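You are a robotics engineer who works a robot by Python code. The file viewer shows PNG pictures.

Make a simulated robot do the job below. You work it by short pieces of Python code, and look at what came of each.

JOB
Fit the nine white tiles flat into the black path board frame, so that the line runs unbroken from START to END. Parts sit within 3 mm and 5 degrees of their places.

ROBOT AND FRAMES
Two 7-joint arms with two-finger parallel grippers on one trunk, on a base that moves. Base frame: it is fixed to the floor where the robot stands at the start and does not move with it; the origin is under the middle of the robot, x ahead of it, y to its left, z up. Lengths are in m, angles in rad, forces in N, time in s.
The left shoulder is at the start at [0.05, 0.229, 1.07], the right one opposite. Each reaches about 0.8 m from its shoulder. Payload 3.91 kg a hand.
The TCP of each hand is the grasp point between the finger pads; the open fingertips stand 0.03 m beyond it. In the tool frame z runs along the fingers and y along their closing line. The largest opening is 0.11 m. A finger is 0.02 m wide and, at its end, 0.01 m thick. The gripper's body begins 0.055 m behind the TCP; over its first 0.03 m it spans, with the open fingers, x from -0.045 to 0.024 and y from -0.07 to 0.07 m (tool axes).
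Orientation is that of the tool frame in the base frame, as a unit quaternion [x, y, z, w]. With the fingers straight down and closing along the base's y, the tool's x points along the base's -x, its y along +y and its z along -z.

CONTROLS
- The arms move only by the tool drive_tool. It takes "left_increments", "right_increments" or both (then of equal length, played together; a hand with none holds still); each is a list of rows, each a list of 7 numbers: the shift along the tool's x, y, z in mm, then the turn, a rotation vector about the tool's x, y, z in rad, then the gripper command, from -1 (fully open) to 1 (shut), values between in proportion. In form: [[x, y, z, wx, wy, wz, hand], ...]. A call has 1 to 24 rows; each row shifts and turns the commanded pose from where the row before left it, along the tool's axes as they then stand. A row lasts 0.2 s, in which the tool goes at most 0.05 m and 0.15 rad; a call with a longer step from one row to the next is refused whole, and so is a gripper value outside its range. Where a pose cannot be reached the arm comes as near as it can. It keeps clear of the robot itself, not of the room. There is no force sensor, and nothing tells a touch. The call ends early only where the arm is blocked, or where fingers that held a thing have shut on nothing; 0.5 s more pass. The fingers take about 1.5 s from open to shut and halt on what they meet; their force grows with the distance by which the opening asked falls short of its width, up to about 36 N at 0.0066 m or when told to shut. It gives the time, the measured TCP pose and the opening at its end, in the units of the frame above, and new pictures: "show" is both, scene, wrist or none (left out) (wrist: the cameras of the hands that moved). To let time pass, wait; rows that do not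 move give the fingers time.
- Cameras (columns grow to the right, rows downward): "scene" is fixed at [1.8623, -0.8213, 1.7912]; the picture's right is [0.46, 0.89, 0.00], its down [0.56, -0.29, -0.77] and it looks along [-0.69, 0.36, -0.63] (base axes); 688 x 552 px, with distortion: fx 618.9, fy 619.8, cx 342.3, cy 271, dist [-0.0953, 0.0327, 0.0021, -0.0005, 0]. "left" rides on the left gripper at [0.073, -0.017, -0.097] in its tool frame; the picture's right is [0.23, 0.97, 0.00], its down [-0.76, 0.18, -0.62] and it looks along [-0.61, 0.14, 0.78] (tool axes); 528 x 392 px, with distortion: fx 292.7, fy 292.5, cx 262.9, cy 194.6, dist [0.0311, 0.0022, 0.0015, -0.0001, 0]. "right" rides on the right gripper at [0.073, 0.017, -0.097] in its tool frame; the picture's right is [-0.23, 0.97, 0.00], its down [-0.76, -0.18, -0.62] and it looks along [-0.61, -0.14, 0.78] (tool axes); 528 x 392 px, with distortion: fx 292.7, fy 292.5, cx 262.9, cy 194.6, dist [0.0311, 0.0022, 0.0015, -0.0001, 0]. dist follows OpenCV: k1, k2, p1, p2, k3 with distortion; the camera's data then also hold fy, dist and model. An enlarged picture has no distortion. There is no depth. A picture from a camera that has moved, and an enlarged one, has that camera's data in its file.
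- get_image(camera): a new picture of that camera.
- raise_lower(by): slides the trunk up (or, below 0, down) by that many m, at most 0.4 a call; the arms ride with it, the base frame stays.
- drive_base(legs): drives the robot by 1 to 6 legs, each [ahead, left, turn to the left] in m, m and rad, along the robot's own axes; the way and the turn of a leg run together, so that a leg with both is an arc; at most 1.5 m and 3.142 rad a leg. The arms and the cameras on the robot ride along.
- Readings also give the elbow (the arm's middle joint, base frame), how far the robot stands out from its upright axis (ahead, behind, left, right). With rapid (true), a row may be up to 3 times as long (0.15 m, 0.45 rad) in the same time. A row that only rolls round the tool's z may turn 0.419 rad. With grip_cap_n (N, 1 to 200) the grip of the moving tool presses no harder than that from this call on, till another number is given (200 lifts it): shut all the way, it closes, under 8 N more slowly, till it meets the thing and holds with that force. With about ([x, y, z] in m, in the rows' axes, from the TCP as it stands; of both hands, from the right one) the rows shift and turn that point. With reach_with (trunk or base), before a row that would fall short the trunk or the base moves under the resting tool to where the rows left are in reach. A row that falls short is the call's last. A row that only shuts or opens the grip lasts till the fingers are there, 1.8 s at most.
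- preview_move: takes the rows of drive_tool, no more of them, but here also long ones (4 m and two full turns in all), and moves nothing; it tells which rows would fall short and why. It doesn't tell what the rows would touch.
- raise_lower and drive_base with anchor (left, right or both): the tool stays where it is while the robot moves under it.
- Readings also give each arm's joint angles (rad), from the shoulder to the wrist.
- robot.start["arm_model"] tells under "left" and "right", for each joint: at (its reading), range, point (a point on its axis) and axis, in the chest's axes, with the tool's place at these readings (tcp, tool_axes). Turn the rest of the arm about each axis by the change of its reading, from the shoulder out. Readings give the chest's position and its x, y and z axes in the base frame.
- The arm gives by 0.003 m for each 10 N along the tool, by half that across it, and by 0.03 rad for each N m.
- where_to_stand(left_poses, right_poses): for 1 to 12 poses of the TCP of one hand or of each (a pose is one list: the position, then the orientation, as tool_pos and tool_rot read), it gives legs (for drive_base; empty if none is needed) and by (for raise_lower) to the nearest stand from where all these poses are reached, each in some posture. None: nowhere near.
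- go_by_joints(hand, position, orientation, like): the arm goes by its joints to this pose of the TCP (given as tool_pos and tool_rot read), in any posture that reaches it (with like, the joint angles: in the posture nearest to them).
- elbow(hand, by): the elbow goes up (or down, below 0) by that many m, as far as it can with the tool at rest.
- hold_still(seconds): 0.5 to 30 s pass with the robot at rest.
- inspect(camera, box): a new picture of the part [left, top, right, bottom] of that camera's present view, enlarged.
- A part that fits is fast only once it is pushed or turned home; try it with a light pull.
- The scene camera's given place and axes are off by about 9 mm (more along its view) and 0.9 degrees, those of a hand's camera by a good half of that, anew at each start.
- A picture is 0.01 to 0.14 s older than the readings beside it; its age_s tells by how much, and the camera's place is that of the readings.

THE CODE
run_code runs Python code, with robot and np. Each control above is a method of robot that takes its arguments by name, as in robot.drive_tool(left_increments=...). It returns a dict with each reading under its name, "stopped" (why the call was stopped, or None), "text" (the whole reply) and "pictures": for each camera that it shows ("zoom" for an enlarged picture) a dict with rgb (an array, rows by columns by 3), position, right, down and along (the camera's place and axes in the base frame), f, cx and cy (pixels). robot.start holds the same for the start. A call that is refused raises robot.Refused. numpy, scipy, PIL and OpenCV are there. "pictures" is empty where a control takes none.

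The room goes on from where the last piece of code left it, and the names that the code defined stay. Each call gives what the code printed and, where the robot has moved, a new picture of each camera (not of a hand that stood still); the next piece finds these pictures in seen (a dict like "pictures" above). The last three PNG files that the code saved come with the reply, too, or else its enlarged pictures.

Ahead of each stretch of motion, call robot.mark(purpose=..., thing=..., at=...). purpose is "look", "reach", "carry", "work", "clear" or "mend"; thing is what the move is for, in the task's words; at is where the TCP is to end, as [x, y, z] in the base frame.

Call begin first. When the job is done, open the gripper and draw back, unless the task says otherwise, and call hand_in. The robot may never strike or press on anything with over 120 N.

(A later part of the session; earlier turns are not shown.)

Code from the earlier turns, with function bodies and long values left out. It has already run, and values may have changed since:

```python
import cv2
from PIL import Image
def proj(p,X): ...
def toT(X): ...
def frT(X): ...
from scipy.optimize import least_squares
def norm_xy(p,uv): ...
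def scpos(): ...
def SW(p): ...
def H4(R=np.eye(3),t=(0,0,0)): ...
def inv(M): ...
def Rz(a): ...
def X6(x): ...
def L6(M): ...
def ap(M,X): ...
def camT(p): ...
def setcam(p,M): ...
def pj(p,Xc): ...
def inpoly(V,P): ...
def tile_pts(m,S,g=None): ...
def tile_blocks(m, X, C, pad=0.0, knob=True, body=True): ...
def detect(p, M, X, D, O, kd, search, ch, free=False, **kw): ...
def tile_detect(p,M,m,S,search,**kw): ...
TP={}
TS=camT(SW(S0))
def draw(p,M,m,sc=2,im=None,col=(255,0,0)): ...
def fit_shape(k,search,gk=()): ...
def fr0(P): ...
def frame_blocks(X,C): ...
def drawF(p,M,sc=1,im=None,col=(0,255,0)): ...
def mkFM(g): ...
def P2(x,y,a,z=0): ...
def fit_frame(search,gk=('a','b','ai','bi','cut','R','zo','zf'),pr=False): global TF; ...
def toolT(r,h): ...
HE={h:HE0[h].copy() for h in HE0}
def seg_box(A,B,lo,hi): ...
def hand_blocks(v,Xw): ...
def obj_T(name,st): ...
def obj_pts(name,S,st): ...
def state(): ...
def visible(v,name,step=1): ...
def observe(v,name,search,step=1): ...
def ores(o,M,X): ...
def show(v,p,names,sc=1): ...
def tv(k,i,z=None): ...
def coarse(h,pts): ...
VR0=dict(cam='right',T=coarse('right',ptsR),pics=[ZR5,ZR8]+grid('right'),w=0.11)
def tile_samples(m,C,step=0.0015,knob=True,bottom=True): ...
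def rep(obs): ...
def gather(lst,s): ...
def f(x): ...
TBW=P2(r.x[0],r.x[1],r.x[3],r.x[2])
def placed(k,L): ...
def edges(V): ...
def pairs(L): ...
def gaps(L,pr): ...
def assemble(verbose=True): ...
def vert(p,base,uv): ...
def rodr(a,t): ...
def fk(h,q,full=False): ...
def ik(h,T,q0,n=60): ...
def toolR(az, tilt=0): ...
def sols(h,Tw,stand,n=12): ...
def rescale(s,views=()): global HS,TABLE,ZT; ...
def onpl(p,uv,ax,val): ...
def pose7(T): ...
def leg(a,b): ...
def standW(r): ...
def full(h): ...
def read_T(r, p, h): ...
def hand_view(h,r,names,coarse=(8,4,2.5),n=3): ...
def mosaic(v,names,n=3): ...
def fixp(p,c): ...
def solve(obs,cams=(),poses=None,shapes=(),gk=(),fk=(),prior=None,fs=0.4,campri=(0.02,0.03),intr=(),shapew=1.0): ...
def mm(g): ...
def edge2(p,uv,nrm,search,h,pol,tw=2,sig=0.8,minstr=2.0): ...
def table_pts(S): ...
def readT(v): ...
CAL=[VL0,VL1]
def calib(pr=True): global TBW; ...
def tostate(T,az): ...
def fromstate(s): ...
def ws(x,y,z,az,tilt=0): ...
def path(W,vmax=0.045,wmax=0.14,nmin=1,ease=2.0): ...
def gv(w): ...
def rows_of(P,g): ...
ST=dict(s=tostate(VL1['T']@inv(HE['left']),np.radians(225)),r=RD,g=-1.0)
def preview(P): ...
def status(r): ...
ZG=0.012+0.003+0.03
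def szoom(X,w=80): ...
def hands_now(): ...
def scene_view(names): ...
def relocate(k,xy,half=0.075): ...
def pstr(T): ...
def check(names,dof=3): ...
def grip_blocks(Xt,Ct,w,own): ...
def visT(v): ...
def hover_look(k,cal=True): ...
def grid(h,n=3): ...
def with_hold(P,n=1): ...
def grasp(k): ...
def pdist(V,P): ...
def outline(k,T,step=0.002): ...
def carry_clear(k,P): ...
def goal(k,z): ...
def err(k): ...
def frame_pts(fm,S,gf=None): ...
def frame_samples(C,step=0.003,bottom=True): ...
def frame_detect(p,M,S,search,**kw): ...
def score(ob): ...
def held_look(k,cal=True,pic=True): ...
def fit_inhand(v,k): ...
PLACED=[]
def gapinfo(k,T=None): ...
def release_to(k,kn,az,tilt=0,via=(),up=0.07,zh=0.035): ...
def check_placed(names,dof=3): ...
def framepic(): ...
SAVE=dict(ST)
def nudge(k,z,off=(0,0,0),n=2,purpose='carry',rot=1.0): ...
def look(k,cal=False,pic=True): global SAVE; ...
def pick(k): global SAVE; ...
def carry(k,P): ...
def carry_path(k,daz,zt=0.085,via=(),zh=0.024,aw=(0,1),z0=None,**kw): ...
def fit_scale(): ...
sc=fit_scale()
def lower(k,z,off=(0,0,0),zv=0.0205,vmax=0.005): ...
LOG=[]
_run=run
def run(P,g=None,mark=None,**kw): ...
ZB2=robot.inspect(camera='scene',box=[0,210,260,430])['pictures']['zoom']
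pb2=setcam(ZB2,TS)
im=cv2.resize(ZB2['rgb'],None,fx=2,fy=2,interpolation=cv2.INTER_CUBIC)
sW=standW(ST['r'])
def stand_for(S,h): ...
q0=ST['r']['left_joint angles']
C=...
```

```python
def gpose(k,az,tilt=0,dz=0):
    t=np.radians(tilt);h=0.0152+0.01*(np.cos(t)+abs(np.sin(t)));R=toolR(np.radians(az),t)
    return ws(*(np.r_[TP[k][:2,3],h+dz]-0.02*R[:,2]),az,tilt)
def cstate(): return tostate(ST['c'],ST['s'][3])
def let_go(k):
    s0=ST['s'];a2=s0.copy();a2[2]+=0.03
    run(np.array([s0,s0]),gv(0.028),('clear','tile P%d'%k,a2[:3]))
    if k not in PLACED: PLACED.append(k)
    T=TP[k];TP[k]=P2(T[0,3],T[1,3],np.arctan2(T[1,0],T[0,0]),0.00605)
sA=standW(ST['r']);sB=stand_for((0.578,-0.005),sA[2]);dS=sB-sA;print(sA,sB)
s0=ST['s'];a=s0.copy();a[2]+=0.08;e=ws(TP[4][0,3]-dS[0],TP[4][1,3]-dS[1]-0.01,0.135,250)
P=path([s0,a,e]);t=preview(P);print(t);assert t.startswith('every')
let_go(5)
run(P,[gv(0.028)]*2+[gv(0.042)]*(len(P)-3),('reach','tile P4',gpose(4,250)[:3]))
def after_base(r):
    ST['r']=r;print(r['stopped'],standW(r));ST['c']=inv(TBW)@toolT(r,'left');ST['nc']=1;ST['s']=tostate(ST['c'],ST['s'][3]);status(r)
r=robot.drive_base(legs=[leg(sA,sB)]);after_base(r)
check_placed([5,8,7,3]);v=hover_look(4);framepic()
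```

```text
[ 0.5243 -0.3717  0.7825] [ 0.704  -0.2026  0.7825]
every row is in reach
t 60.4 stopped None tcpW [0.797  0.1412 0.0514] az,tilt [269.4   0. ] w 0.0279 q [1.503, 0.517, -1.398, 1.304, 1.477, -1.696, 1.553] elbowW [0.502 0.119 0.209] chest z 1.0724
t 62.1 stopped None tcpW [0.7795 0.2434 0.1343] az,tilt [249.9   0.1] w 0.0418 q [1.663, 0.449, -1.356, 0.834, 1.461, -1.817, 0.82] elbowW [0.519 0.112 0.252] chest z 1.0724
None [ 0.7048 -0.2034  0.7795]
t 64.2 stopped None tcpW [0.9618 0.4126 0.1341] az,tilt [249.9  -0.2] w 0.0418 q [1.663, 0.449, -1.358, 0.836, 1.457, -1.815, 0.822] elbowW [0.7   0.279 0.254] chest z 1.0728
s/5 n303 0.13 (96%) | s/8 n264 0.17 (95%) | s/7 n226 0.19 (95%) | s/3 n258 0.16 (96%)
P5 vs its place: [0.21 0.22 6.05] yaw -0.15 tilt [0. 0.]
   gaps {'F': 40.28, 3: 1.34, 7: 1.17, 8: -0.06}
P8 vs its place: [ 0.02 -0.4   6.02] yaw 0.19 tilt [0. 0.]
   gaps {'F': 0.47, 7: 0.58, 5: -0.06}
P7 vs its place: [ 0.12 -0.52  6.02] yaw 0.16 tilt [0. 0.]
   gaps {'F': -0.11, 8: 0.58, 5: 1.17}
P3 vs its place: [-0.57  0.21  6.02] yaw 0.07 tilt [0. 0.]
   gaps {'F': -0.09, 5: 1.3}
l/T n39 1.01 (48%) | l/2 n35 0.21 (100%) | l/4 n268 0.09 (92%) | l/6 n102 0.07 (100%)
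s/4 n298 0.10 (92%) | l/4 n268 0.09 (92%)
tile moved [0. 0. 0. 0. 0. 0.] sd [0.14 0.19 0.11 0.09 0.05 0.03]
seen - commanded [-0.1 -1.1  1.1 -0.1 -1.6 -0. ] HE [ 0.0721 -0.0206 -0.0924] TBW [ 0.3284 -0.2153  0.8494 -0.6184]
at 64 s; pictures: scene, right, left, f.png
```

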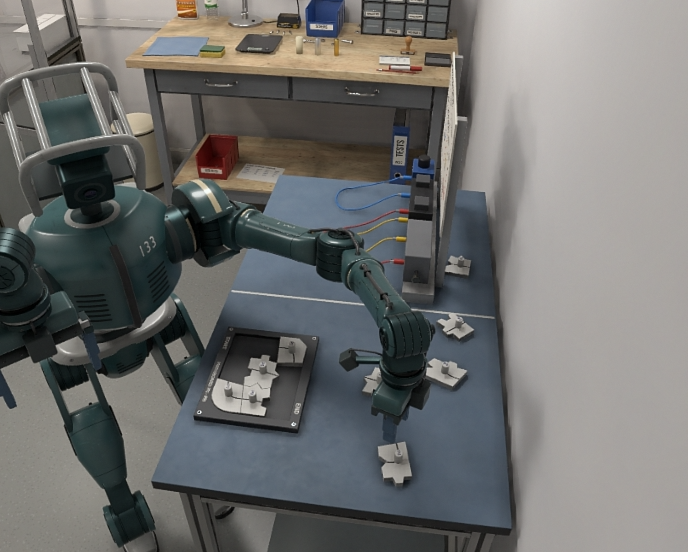

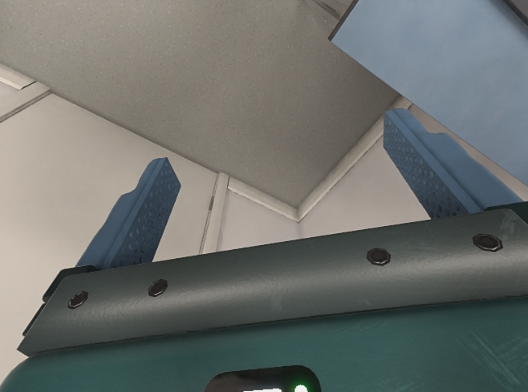

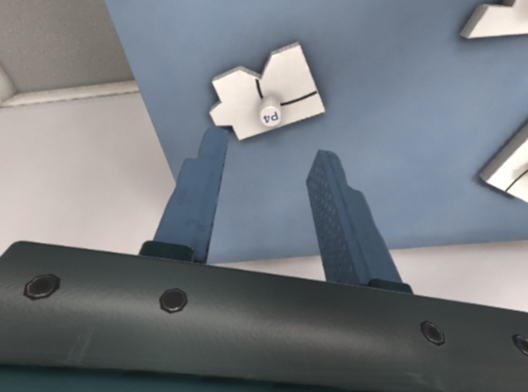

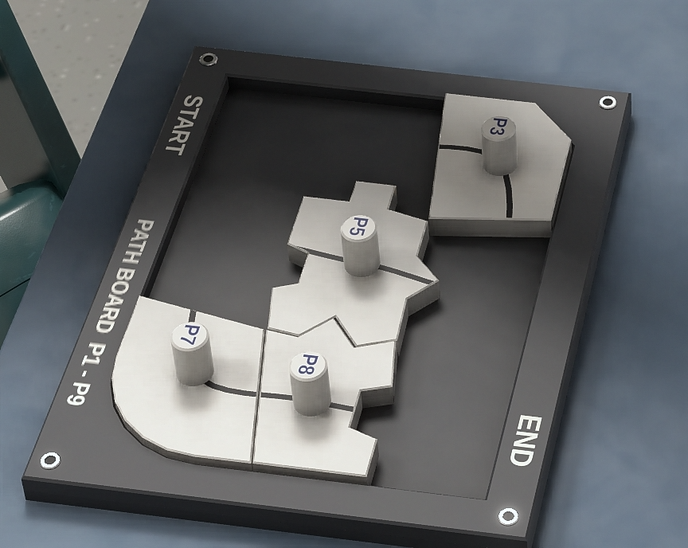

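```python
def grasp(k,az=None,tilt=0):
    s=gpose(k,np.degrees(ST['s'][3]) if az is None else az,tilt);b=s.copy();b[2]=(s[2]+ST['s'][2])/2+0.005
    P=path([ST['s'],b,s],vmax=0.016 if ST['s'][2]-s[2]<0.05 else 0.028);run(P,None,('reach','tile P%d'%k))
    vs=scene_view([k]);ob=gather([(vs,[k])],4);solve(ob,[],{k:3});rep(ob);assert score(ob)>60
    run(np.array([s,s]),1.0);ST['k']=k;ST['inh']=inv(fromstate(s))@TP[k]
def pick(k,az=None,tilt=0):
    global SAVE
    grasp(k,az,tilt);assert 0.012<ST['r']['left_grip_width']<0.016
    SAVE=dict(ST);held_look(k,cal=False,pic=False);assert abs(TP[k][2,3])<0.002
def carry_path(k,daz,zt=0.085,via=(),zh=0.023,aw=(0,1),z0=None,**kw):
    s0=cstate();s1=tostate(goal(k,zh)@inv(ST['inh']),s0[3]+np.radians(daz));a=s0.copy();a[2]+=zt if z0 is None else z0;b=s1.copy();b[2]+=zt-zh
    a[3]=s0[3]+aw[0]*(s1[3]-s0[3]);b[3]=s0[3]+aw[1]*(s1[3]-s0[3]);c=s1.copy();c[2]+=0.02
    P=path([s0,a,*via,b,c,s1],**{**dict(vmax=0.04,ease=2.5),**kw});print('rows',len(P)-1,'az',np.degrees(s1[3]).round(1),'knob clearance',carry_clear(k,P));ST['pv']=preview(P);print(ST['pv']);return P
pick(4,245)
P=carry_path(4,-13,zt=0.075);carry(4,P)
```

```text
t 66.3 stopped None tcpW [0.9586 0.4226 0.0461] az,tilt [245.3  -0.3] w 0.0418 q [1.506, 0.475, -1.358, 0.857, 1.401, -1.67, 0.726] elbowW [0.692 0.284 0.207] chest z 1.0728
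s/4 n171 0.09 (97%)
t 67.7 stopped None tcpW [0.9595 0.4215 0.0465] az,tilt [244.9   0.2] w 0.0137 q [1.504, 0.473, -1.354, 0.848, 1.407, -1.672, 0.71] elbowW [0.693 0.284 0.21 ] chest z 1.0728
l/T n20 0.04 (100%) | l/4 n184 0.12 (97%) | s/4 n169 0.09 (99%)
fit 0.87 tile [960.13 422.83   0.06] yaw 13.25 tilt [-0.04 -0.03] sd [0.08 0.04 0.17 0.2  0.22 0.1 ] 
slip in hand [ 0.1  0.1 -0.4  2.8 -2.1  4.8] knob in tool [-0.06 -0.02 21.55]
seen - commanded [-0.45  0.15  0.42 -3.33  2.72  0.41]
rows 12 az 232.0 knob clearance (np.float64(0.0161), 5)
every row is in reach
t 70.5 stopped None tcpW [0.8015 0.1959 0.0676] az,tilt [232.    0.3] w 0.0137 q [1.491, 1.035, -1.349, 2.244, 1.637, -1.712, 1.337] elbowW [0.524 0.299 0.213] chest z 1.0725
l/F n237 0.26 (91%) | l/3 n191 0.33 (90%) | l/5 n142 0.29 (81%) | l/7 n49 0.06 (100%) | l/8 n218 0.41 (86%) | l/4 n183 0.31 (96%) | s/4 n220 0.17 (95%)
fit 0.89 tile [802.14 194.43  22.36] yaw 0.44 tilt [-0.24  0.06] sd [0.04 0.03 0.05 0.18 0.14 0.06] 
slip in hand [ 0.   0.  -0.2 -2.2 -1.1  0.1] knob in tool [-0.13  0.04 21.71]
seen - commanded [ 0.38 -0.59 -0.5   0.26 -2.6   1.76]
P4 vs its place: [ 0.53 -0.53 22.36] yaw 0.04 tilt [-0.24  0.06]
{'F': 0.92, 3: 1.49, 8: 0.3, 5: -0.33}
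at 71 s; pictures: scene, left, a.png
```

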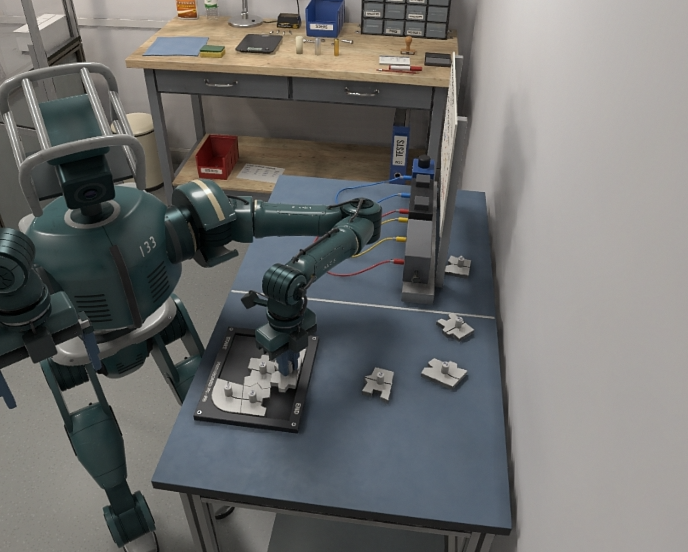

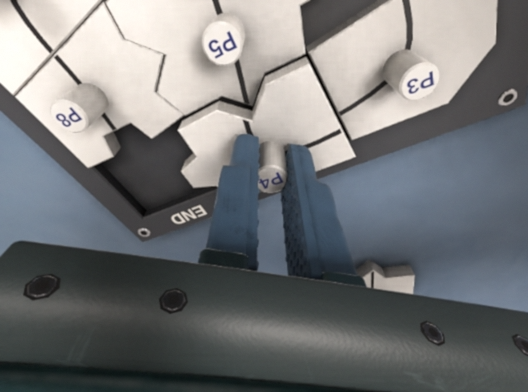

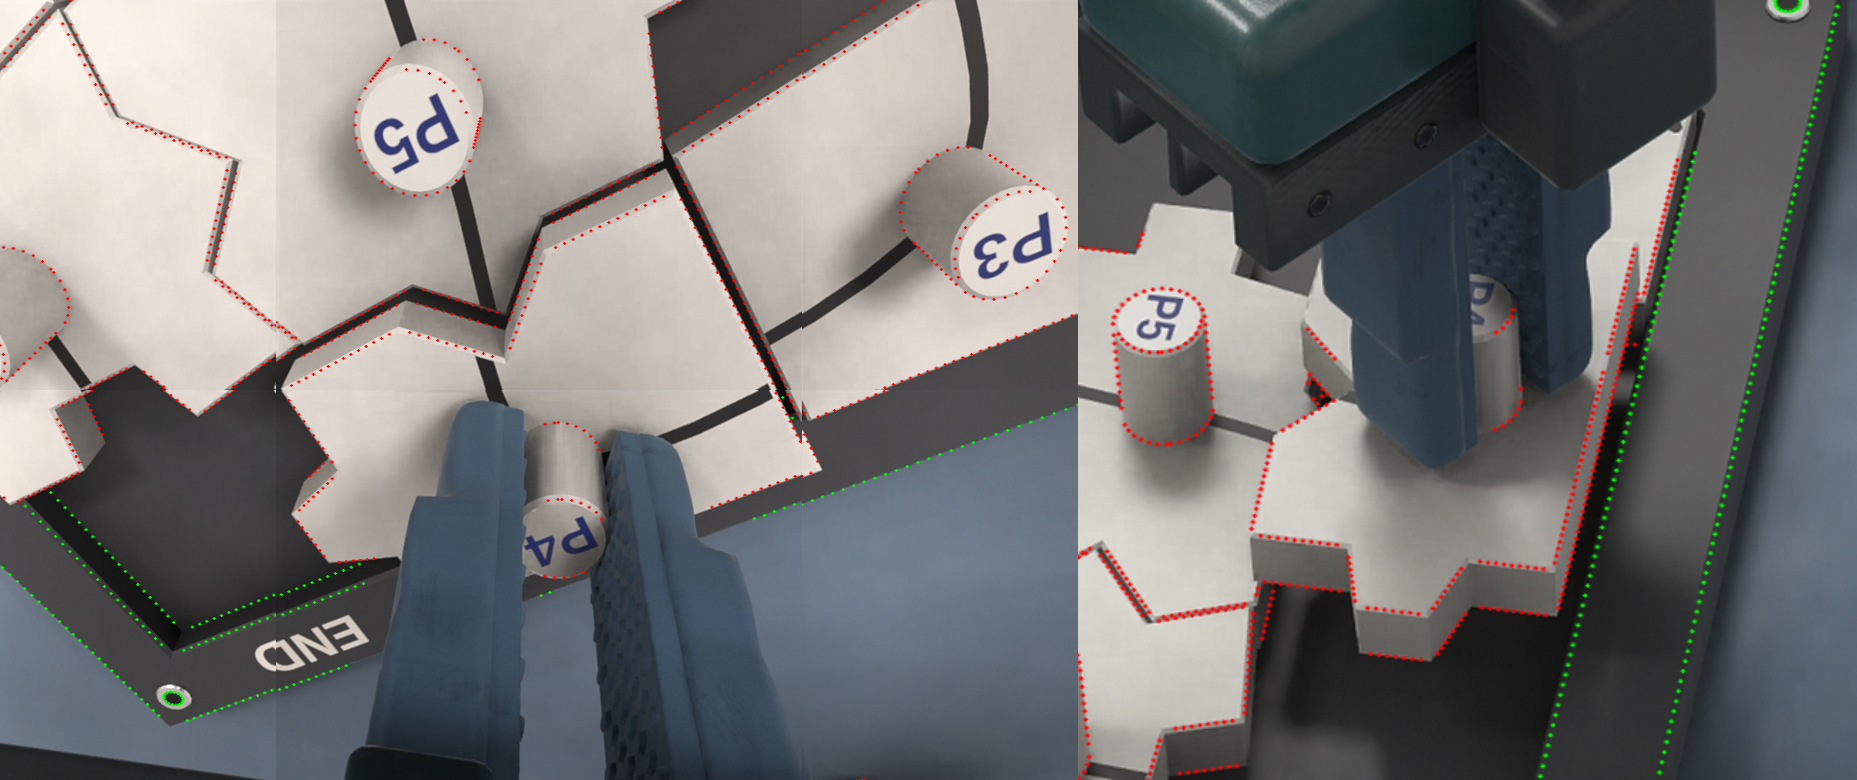

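```python
lower(4,0.0125,(0,0.1,0));E=look(4)
```

```text
t 71.8 stopped None tcpW [0.8005 0.195  0.0578] az,tilt [232.1   0.7] w 0.0137 q [1.47, 1.038, -1.363, 2.244, 1.614, -1.702, 1.332] elbowW [0.522 0.3   0.209] chest z 1.0725
l/F n204 0.19 (96%) | l/3 n161 0.34 (88%) | l/5 n105 1.47 (38%) | l/7 n41 0.06 (100%) | l/8 n225 0.37 (92%) | l/4 n147 0.27 (95%) | s/4 n216 0.14 (93%)
fit 0.84 tile [800.43 195.11  12.91] yaw 0.40 tilt [ 0.22 -0.04] sd [0.03 0.03 0.04 0.17 0.13 0.07] 
slip in hand [-0.   0.   0.2  2.1 -1.7 -0.2] knob in tool [-0.05  0.03 21.48]
seen - commanded [-0.92  0.12  0.19  0.01  4.64 -3.49]
P4 vs its place: [-1.18  0.16 12.91] yaw -0.01 tilt [ 0.22 -0.04]
{'F': 0.22, 3: -0.14, 8: 1.91, 5: -0.59}
at 72 s; pictures: scene, left, a.png
```

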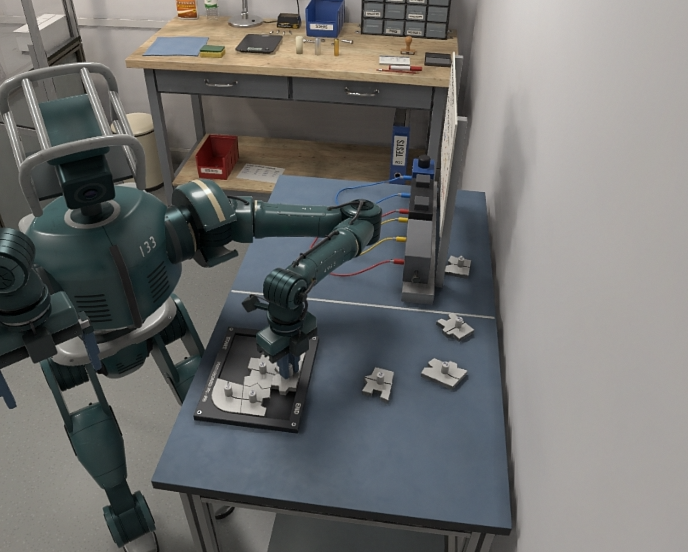

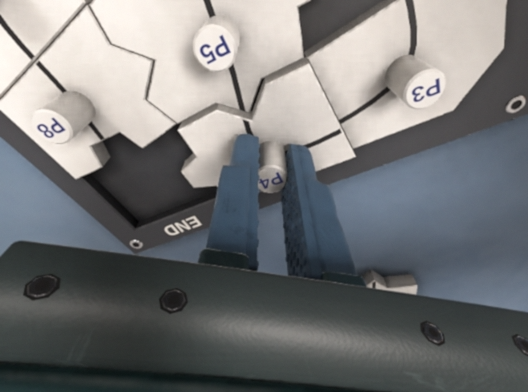

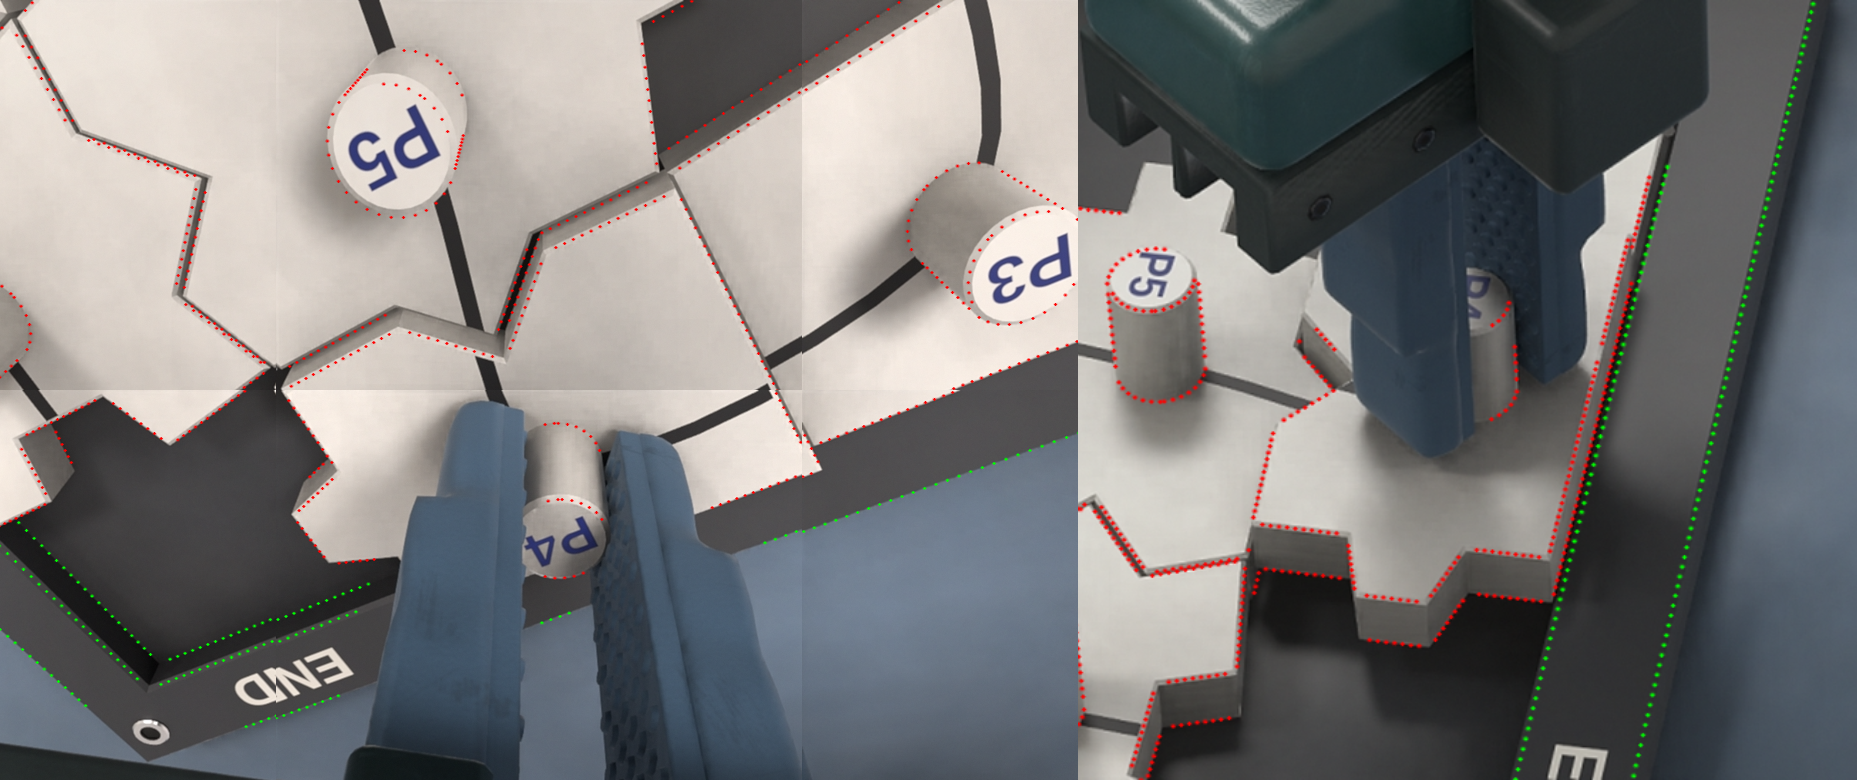

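```python
check_placed([5,3])
nudge(4,0.006,(-0.7,0.15,0),n=3,rot=0.5);E=look(4,pic=False)
def arm_clear(P,pr=True):
    r=ST['r'];C=inv(TBW)@P2(*r['robot x, y, heading'],r['chest position'][2]);q=np.array(r['left_joint angles']);out=[]
    for s in P:
        q,e,m,ps=ik('left',inv(C)@fromstate(s),q,12);W=ap(C,ps);L=W[3]+np.linspace(0,1,30)[:,None]*(W[5]-W[3])
        d=np.linalg.norm(L[:,:2]-np.c_[np.minimum(L[:,0],0.478),np.full(30,0.472)],axis=1).min();out.append((d,W[3,2],W[5,1],e,m))
    out=np.array(out);print('forearm-sheet %.3f elbow z %.3f wrist v %.3f ik err %.4f margin %.2f'%(out[:,0].min(),out[:,1].min(),out[:,2].max(),out[:,3].max(),out[:,4].min()));return out
def reach_path(kn,az,tilt=0,via=(),up=0.075,zh=0.035):
    s0=cstate();a=s0.copy();a[2]+=up;s1=gpose(kn,az,tilt,zh);b=s1.copy();b[2]+=0.04
    P=path([s0,a,*via,b,s1],ease=2.5);ST['pv']=preview(P);print(len(P)-1,ST['pv']);arm_clear(P);return P
def go_next(k,kn,P):
    assert ST['pv'].startswith('every');let_go(k)
    run(P,[gv(0.028)]*2+[gv(0.042)]*(len(P)-3),('reach','tile P%d'%kn,P[-1][:3]-[0,0,0.035]))
    check_placed(list(PLACED));hover_look(kn);framepic()
P=reach_path(9,262);framepic()
```

```text
s/5 n188 0.16 (94%) | s/3 n11 0.03 (100%)
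P5 vs its place: [-0.09 -0.12  6.05] yaw 0.04 tilt [0. 0.]
   gaps {'F': 40.61, 3: 1.06, 7: 1.1, 8: 0.3}
P3 vs its place: [-0.57  0.25  6.02] yaw 0.20 tilt [0. 0.]
   gaps {'F': -0.11, 5: 1.06}
nudge [ 0.39  0.   -6.91  0.14 -0.94  1.72]
t 72.9 stopped None tcpW [0.801  0.1951 0.0512] az,tilt [232.1   0.5] w 0.0137 q [1.485, 1.04, -1.401, 2.244, 1.604, -1.677, 1.33] elbowW [0.521 0.3   0.211] chest z 1.0723
l/F n180 0.16 (100%) | l/3 n197 0.49 (85%) | l/5 n155 0.21 (98%) | l/7 n36 0.07 (100%) | l/8 n219 0.44 (92%) | l/4 n147 0.17 (98%) | s/4 n168 0.09 (99%)
fit 0.87 tile [801.43 195.38   6.45] yaw 0.42 tilt [0.31 0.02] sd [0.03 0.03 0.04 0.18 0.15 0.07] 
slip in hand [ 0.  -0.  -0.1 -1.1  2.9  0.7] knob in tool [-0.08 -0.04 21.54]
seen - commanded [ 0.56  0.31  0.52 -0.46  0.13 -0.74]
P4 vs its place: [-0.17  0.43  6.45] yaw 0.01 tilt [0.31 0.02]
{'F': -0.03, 3: 0.83, 8: 1.4, 5: 0.81}
12 every row is in reach
forearm-sheet 0.074 elbow z 0.224 wrist v 0.531 ik err 0.0000 margin 0.24
at 73 s; pictures: scene, left, f.png
```

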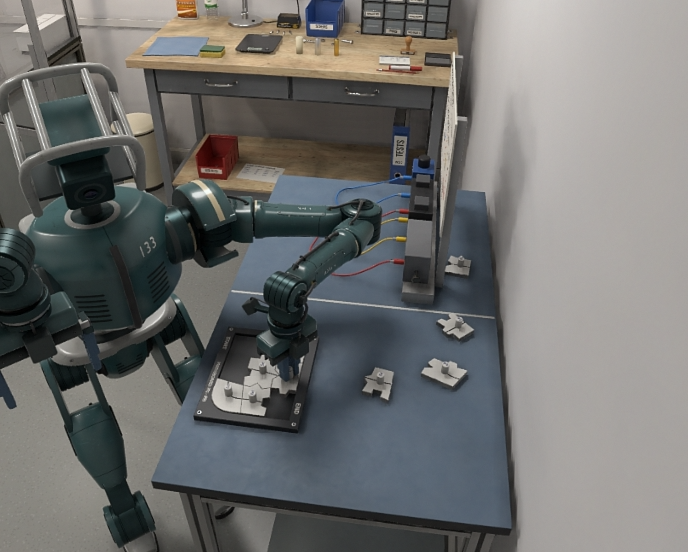

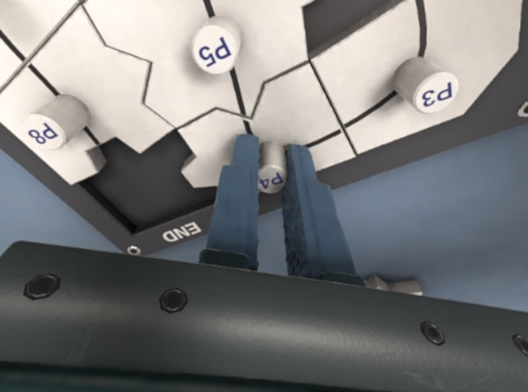

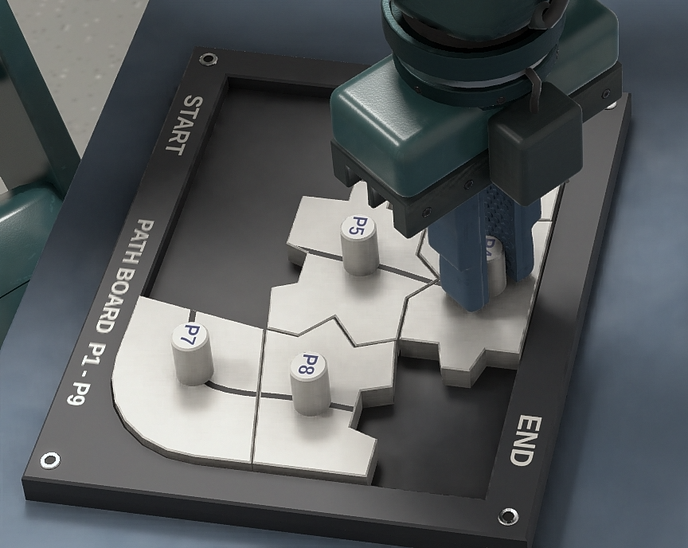

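```python
go_next(4,9,P)
```

```text
t 73.4 stopped None tcpW [0.8011 0.195  0.0512] az,tilt [232.1   0.5] w 0.0274 q [1.484, 1.04, -1.401, 2.244, 1.604, -1.677, 1.33] elbowW [0.521 0.3   0.211] chest z 1.0724
t 76.2 stopped None tcpW [0.6008 0.5325 0.0799] az,tilt [261.7   0. ] w 0.0415 q [1.496, 1.286, -1.3, 1.112, 1.464, -1.74, 0.459] elbowW [0.449 0.278 0.223] chest z 1.0738
s/3 n224 0.11 (96%) | s/7 n226 0.11 (96%) | s/8 n263 0.11 (95%) | s/5 n271 0.22 (95%) | s/4 n272 0.35 (94%)
P3 vs its place: [-0.44  0.27  6.02] yaw 0.02 tilt [0. 0.]
   gaps {'F': 0.03, 5: 1.05, 4: 0.91}
P7 vs its place: [ 0.26 -0.45  6.02] yaw 0.11 tilt [0. 0.]
   gaps {'F': -0.11, 8: 0.59, 5: 1.1}
P8 vs its place: [ 0.16 -0.29  6.02] yaw 0.09 tilt [0. 0.]
   gaps {'F': 0.35, 7: 0.59, 5: 0.3, 4: 1.31}
P5 vs its place: [ 0.05 -0.05  6.05] yaw 0.11 tilt [0. 0.]
   gaps {'F': 40.54, 3: 1.05, 7: 1.1, 8: 0.3, 4: 0.77}
P4 vs its place: [-0.06  0.43  6.05] yaw 0.04 tilt [0. 0.]
   gaps {'F': -0.03, 3: 0.91, 8: 1.31, 5: 0.77}
l/T n28 0.30 (96%) | l/6 n131 0.18 (93%) | l/9 n255 0.17 (90%)
s/9 n239 0.06 (97%) | l/9 n255 0.17 (90%)
tile moved [-0.   0.   0.   0.   0.  -0.1] sd [0.14 0.16 0.08 0.08 0.08 0.03]
seen - commanded [ 0.4  1.   0.1 -3.9  2.2  0.4] HE [ 0.0721 -0.0207 -0.0924] TBW [ 0.3284 -0.2154  0.8494 -0.618 ]
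at 76 s; pictures: scene, left, f.png
```

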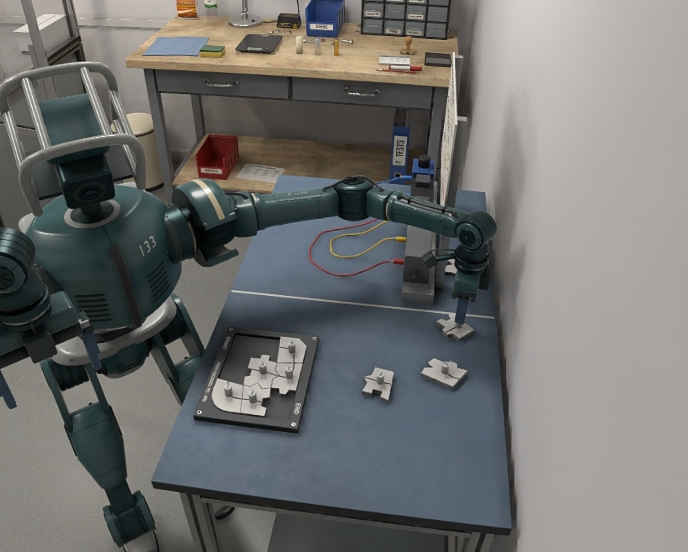

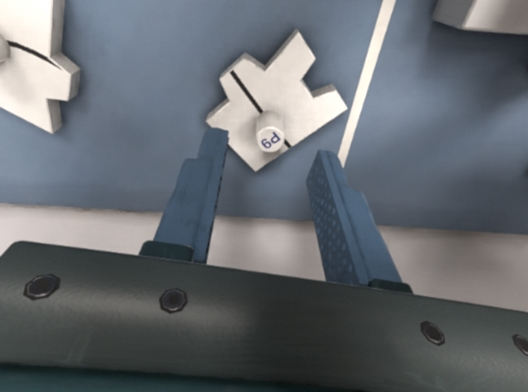

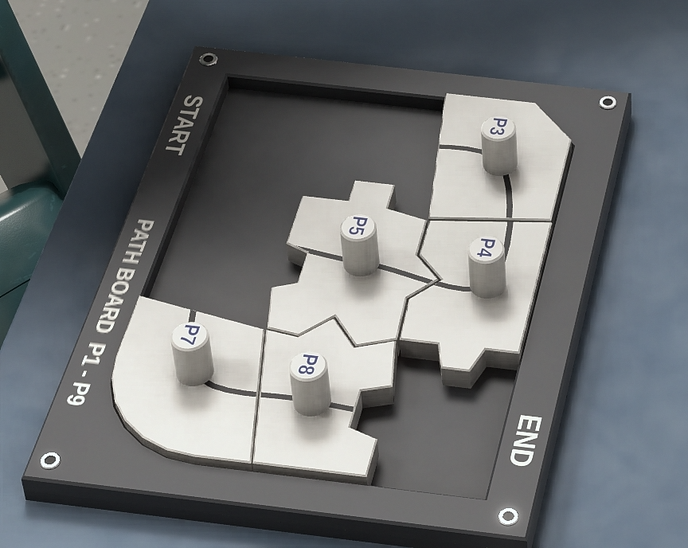

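```python
pick(9)
P=carry_path(9,-44,zt=0.075,z0=0.085);carry(9,P)
print((np.array(LOG)*1e3).round(1))
```

```text
t 77.3 stopped None tcpW [0.6015 0.5294 0.0438] az,tilt [261.7  -0.1] w 0.0415 q [1.41, 1.302, -1.312, 1.136, 1.487, -1.648, 0.471] elbowW [0.445 0.273 0.214] chest z 1.0738
s/9 n201 0.06 (99%)
t 78.7 stopped None tcpW [0.6015 0.5293 0.0438] az,tilt [261.7  -0.1] w 0.0136 q [1.41, 1.302, -1.312, 1.136, 1.487, -1.648, 0.473] elbowW [0.444 0.276 0.214] chest z 1.0738
l/T n1 0.39 (100%) | l/6 n84 0.08 (100%) | l/9 n194 0.11 (87%) | s/9 n216 0.06 (99%)
fit 0.78 tile [601.2  531.    -0.08] yaw 42.53 tilt [-0.03 -0.  ] sd [0.07 0.07 0.09 0.15 0.15 0.1 ] 
slip in hand [  0.4   0.2   0.3  -1.3   0.3 -10.5] knob in tool [-0.48 -0.07 20.88]
seen - commanded [ 0.73 -0.69 -0.4  -0.23 -1.21 -0.24]
rows 16 az 218.5 knob clearance (np.float64(0.0111), 8)
every row is in reach
t 82.3 stopped None tcpW [0.8739 0.1924 0.0674] az,tilt [218.3   0. ] w 0.0135 q [1.515, 0.794, -1.389, 2.028, 1.599, -1.714, 1.122] elbowW [0.6   0.306 0.213] chest z 1.0727
l/F n113 0.22 (99%) | l/T n4 0.84 (75%) | l/2 n145 0.08 (96%) | l/3 n8 0.42 (100%) | l/4 n147 0.22 (85%) | l/5 n36 0.07 (100%) | l/7 n40 0.21 (100%) | l/8 n154 0.12 (88%) | l/9 n194 0.28 (87%) | s/9 n206 0.12 (97%)
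fit 0.76 tile [875.56 193.12  22.91] yaw -1.02 tilt [-0.25  0.15] sd [0.04 0.02 0.03 0.14 0.15 0.07] 
slip in hand [-0.  -0.   0.1 -0.7 -3.1 -1.5] knob in tool [-0.41 -0.01 20.77]
seen - commanded [-0.11  0.24 -0.17 -3.92  0.05  2.25]
P9 vs its place: [-0.07  0.16 22.91] yaw -0.31 tilt [-0.25  0.15]
{'F': 0.08, 8: 0.27, 5: 0.95, 4: 0.24}
[[ 1.1  0.5  0.9  3.6  0.5 -8.1]
 [-0.6 -0.4  0.2 -4.7  1.7 -1.1]
 [-0.4 -0.1  0.1 -3.1  1.1 -0.7]
 [ 0.3  0.4  0.7 -0.9  2.3  2. ]
 [ 1.8  1.4 -2.  -3.  -6.5 -5.8]
 [ 1.5 -0.6 -1.4  4.7  4.6  5.4]
 [-0.7  0.6  0.9  3.3  1.  -0.3]
 [ 1.   0.   0.6 -0.7  6.1 -3. ]
 [ 0.7  0.   0.2 -4.   3.5 -2.3]
 [ 0.6 -0.1  0.2 -3.3  2.9 -1.9]
 [-1.5 -0.4  0.4  0.6 -0.1  5.8]
 [ 0.7 -1.8  1.3  1.8  0.3  4.3]
 [ 0.8 -1.5  1.1  1.5  0.3  3.7]
 [ 1.2  0.6  0.5  2.8  1.1  4.4]]
at 82 s; pictures: scene, left, a.png
```

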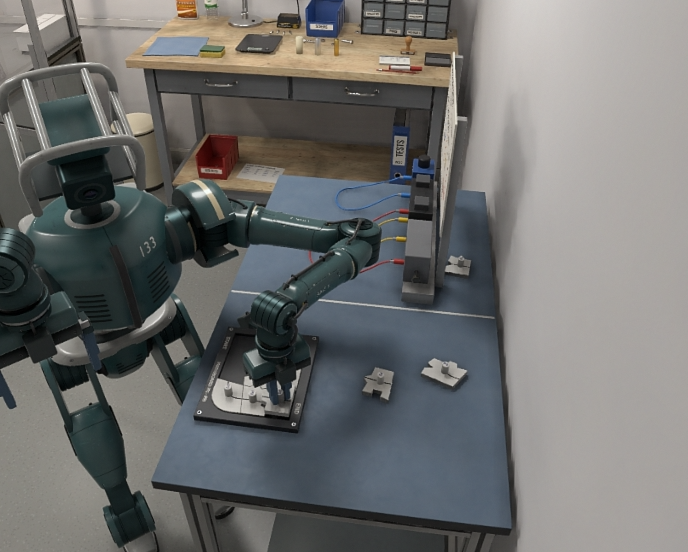

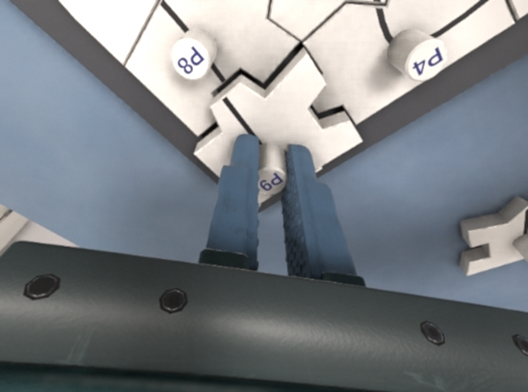

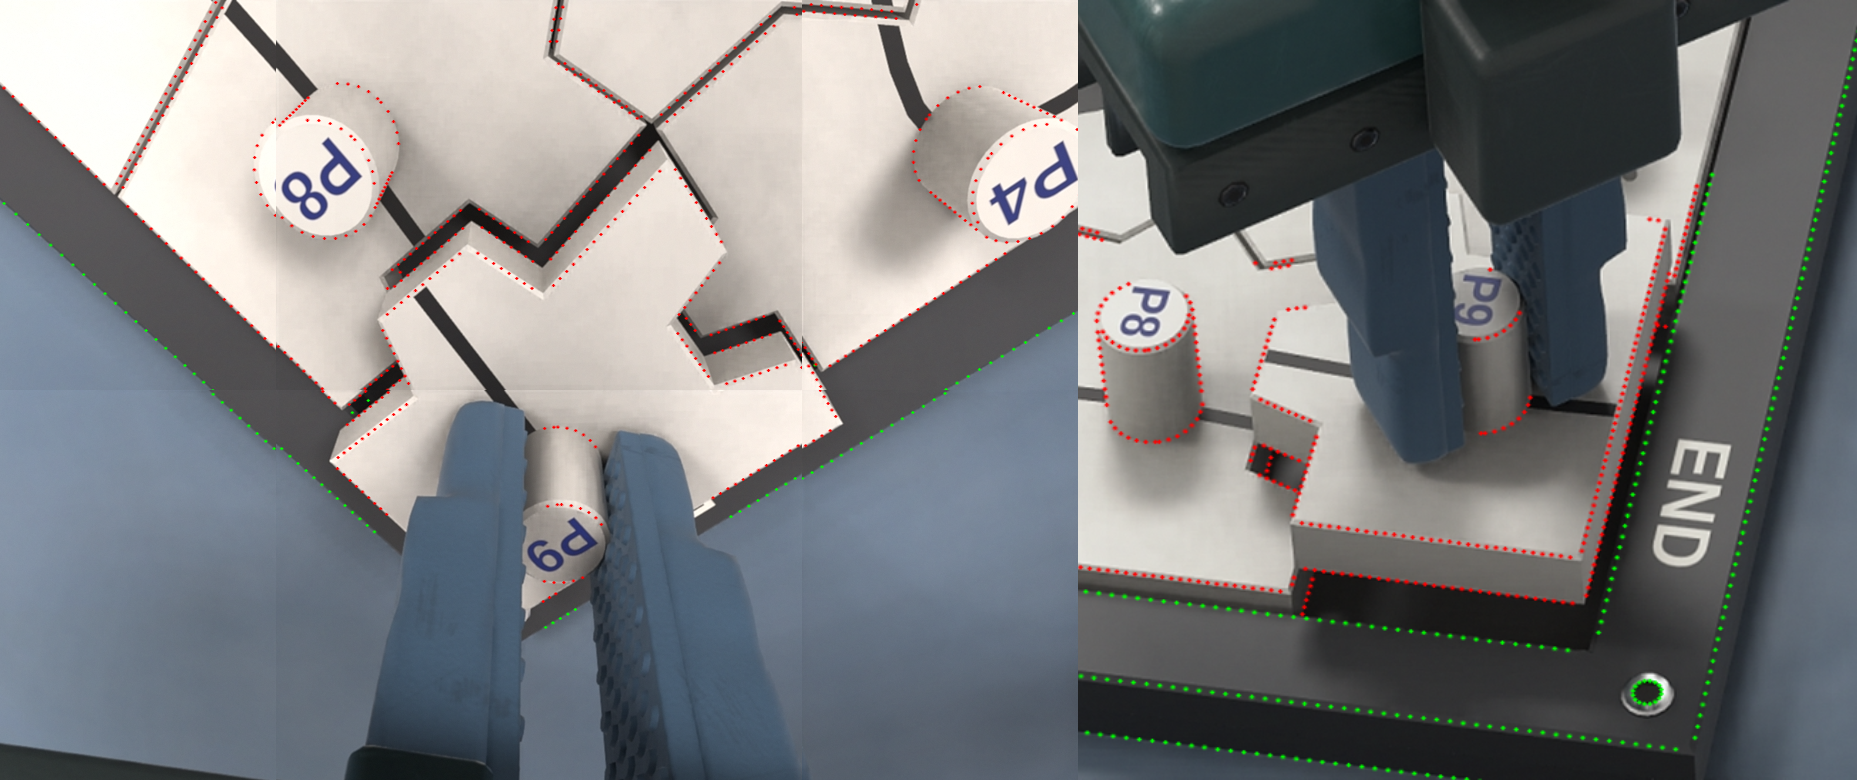

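```python
def lower(k,z,off=(0,0,0),zv=0.0205,vmax=0.005,rot=0.5):
    s0=ST['s'];G=goal(k,z)@P2(off[0]*1e-3,off[1]*1e-3,np.radians(off[2]));d=L6(inv(TP[k])@G);d[3:5]*=rot
    s1=tostate(TP[k]@X6(d)@inv(ST['inh']),s0[3]);a=s1.copy();a[2]+=min(zv,TP[k][2,3])-z
    A=np.linspace(s0,a,1+max(1,int(np.ceil(np.linalg.norm((a-s0)[:3])/0.003))))
    run(np.vstack([A,path([a,s1],vmax=vmax,ease=1.3)[1:]]),1.0,('carry','tile P%d'%k,(goal(k,0.006)@inv(ST['inh']))[:3,3]))
lower(9,0.012,(0,0.05,-0.05));E=look(9)
```

```text
t 83.5 stopped None tcpW [0.8744 0.1932 0.056 ] az,tilt [218.9  -0.4] w 0.0135 q [1.497, 0.791, -1.403, 2.032, 1.569, -1.702, 1.134] elbowW [0.599 0.306 0.211] chest z 1.0727
l/F n103 0.26 (99%) | l/2 n106 0.15 (94%) | l/3 n2 0.47 (100%) | l/4 n151 0.27 (81%) | l/5 n40 0.04 (100%) | l/7 n40 0.12 (100%) | l/8 n157 0.17 (91%) | l/9 n136 0.16 (80%) | s/9 n203 0.07 (98%)
fit 0.72 tile [875.93 193.54  12.42] yaw -0.54 tilt [ 0.05 -0.38] sd [0.04 0.03 0.03 0.16 0.16 0.07] 
slip in hand [ 0.  -0.  -0.   0.6  3.2 -0.5] knob in tool [-0.49 -0.08 20.82]
seen - commanded [ 0.27  0.22  0.44  4.26 -4.67 -5.62]
P9 vs its place: [ 0.29  0.59 12.42] yaw 0.17 tilt [ 0.05 -0.38]
{'F': -0.29, 8: 0.49, 5: 1.27, 4: 0.52}
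at 84 s; pictures: scene, left, a.png
```

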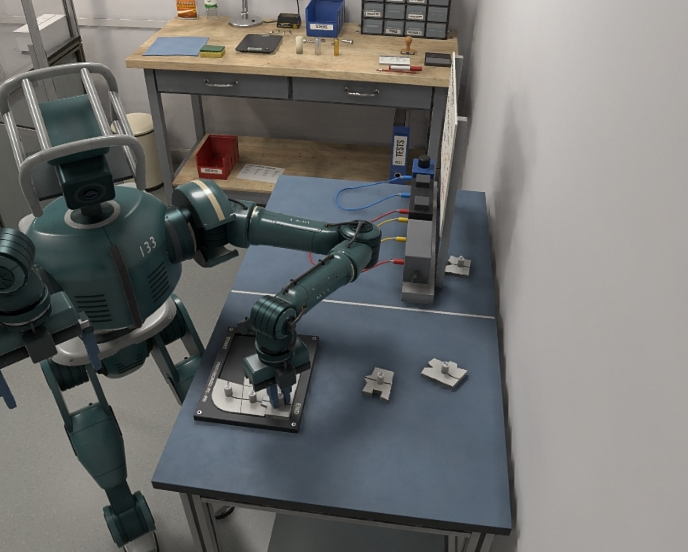

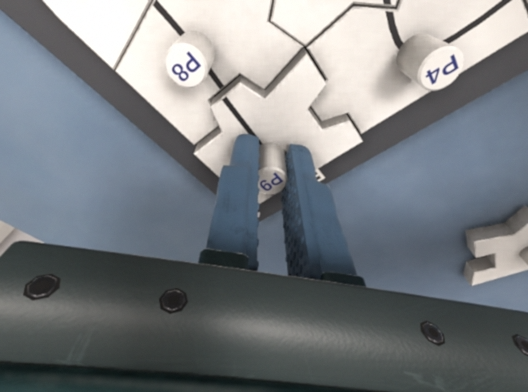

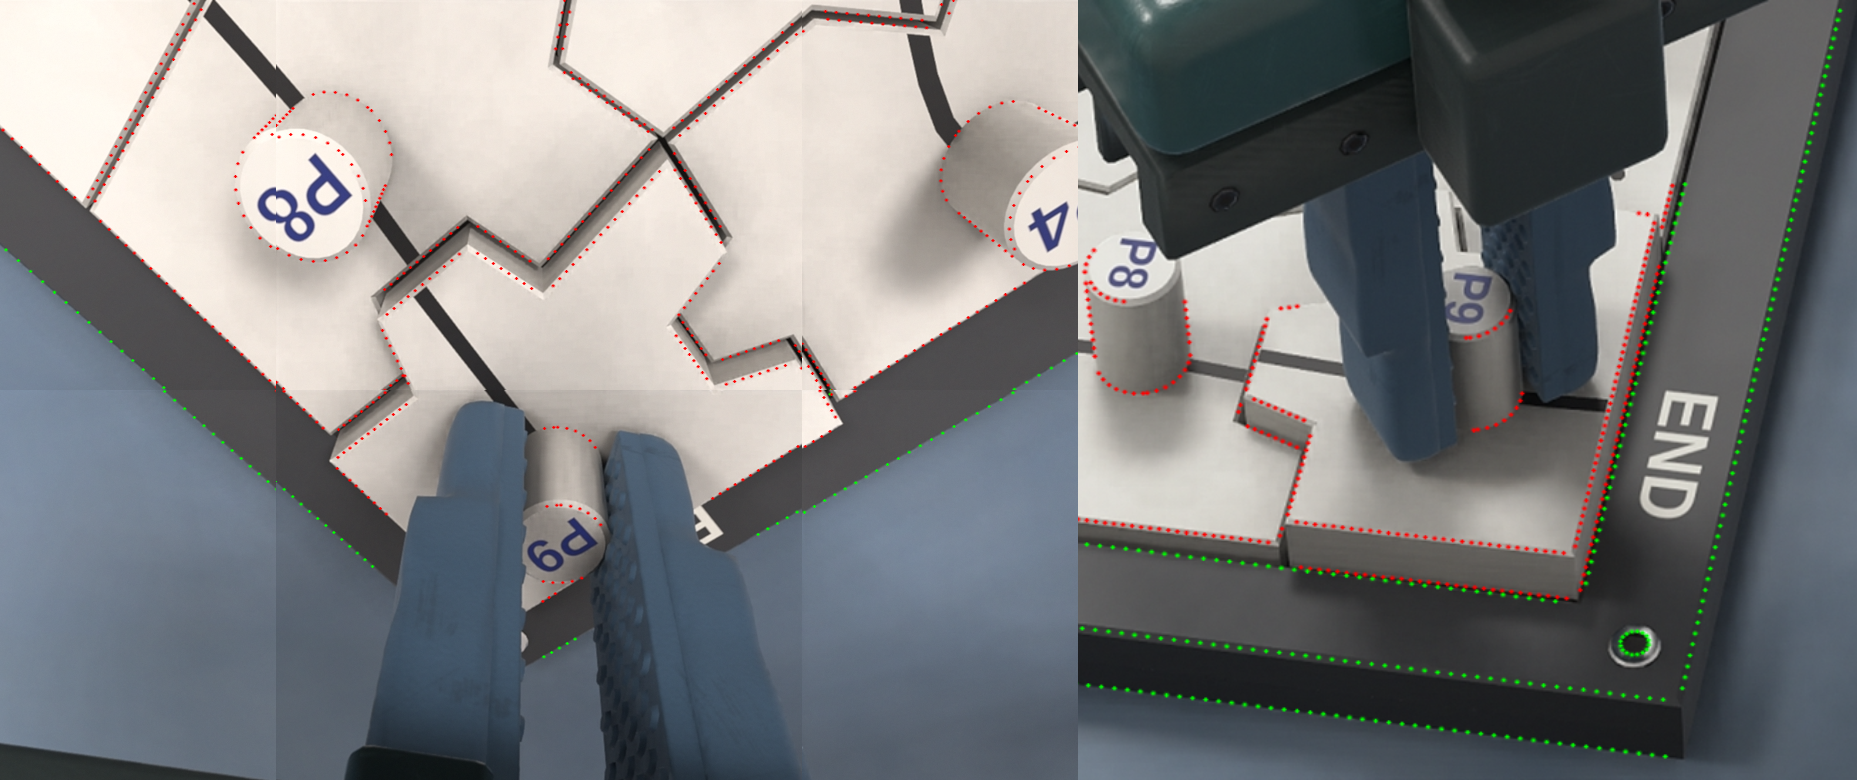

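```python
def seated(E): return E[2,3]<0.0072 and np.abs(E[:2,3]).max()<0.0012 and np.abs(E[:2,2]).max()<0.02
nudge(9,0.0058,(0.1,0.15,0),n=3,rot=0.5);E=look(9,pic=False);assert seated(E)
P=reach_path(6,270,8);go_next(9,6,P)
```

```text
nudge [-0.21 -0.29 -6.61 -2.92  1.75  2.86]
t 84.4 stopped None tcpW [0.8753 0.1938 0.0506] az,tilt [218.9  -0.4] w 0.0135 q [1.485, 0.792, -1.408, 2.033, 1.555, -1.689, 1.133] elbowW [0.599 0.304 0.206] chest z 1.0727
l/F n101 0.28 (98%) | l/2 n70 0.15 (100%) | l/4 n159 0.32 (84%) | l/5 n41 0.02 (100%) | l/7 n42 0.13 (100%) | l/8 n169 0.16 (92%) | l/9 n137 0.20 (92%) | s/9 n128 0.07 (97%)
fit 0.83 tile [876.04 193.33   6.27] yaw -0.55 tilt [-0.04 -0.39] sd [0.04 0.03 0.04 0.18 0.18 0.09] 
slip in hand [-0.  -0.   0.   0.2 -0.2 -0. ] knob in tool [-0.45 -0.07 20.8 ]
seen - commanded [ 0.3   0.1   0.44  2.8  -2.69 -1.99]
P9 vs its place: [0.4  0.38 6.27] yaw 0.16 tilt [-0.03 -0.39]
{'F': -0.08, 8: 0.31, 5: 1.19, 4: 0.36}
11 every row is in reach
forearm-sheet 0.162 elbow z 0.227 wrist v 0.532 ik err 0.0000 margin 0.31
t 85.0 stopped None tcpW [0.8753 0.1941 0.0506] az,tilt [218.9   0. ] w 0.0285 q [1.482, 0.794, -1.407, 2.03, 1.562, -1.686, 1.127] elbowW [0.596 0.304 0.206] chest z 1.0726
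t 87.7 stopped None tcpW [0.7378 0.5063 0.0811] az,tilt [269.7   8.2] w 0.0415 q [1.567, 0.958, -1.384, 0.937, 1.562, -1.819, 0.777] elbowW [0.548 0.305 0.227] chest z 1.0726
s/3 n223 0.11 (95%) | s/7 n225 0.11 (96%) | s/8 n239 0.11 (95%) | s/5 n271 0.22 (95%) | s/4 n238 0.21 (94%) | s/9 n238 0.17 (94%)
P3 vs its place: [-0.44  0.26  6.02] yaw 0.03 tilt [0. 0.]
   gaps {'F': 0.04, 5: 1.05, 4: 0.97}
P7 vs its place: [ 0.26 -0.45  6.02] yaw 0.11 tilt [0. 0.]
   gaps {'F': -0.11, 8: 0.59, 5: 1.11}
P8 vs its place: [ 0.17 -0.29  6.02] yaw 0.08 tilt [0. 0.]
   gaps {'F': 0.35, 7: 0.59, 5: 0.31, 4: 1.3, 9: 0.42}
P5 vs its place: [ 0.05 -0.05  6.05] yaw 0.10 tilt [0. 0.]
   gaps {'F': 40.54, 3: 1.05, 7: 1.11, 8: 0.31, 4: 0.82, 9: 0.99}
P4 vs its place: [-0.01  0.43  6.05] yaw 0.08 tilt [0. 0.]
   gaps {'F': -0.06, 3: 0.97, 8: 1.3, 5: 0.82, 9: 0.12}
P9 vs its place: [0.25 0.26 6.05] yaw 0.20 tilt [0. 0.]
   gaps {'F': 0.02, 8: 0.42, 5: 0.99, 4: 0.13}
l/6 n219 0.16 (93%)
s/6 n261 0.05 (98%) | l/6 n219 0.16 (93%)
tile moved [-0.  -0.   0.   0.   0.   0.1] sd [0.4  0.38 0.12 0.21 0.21 0.15]
seen - commanded [ 0.3  0.7 -0.2 -4.9  4.1  3.2] HE [ 0.0721 -0.0207 -0.0925] TBW [ 0.3283 -0.2154  0.8494 -0.6182]
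at 88 s; pictures: scene, left, f.png
```

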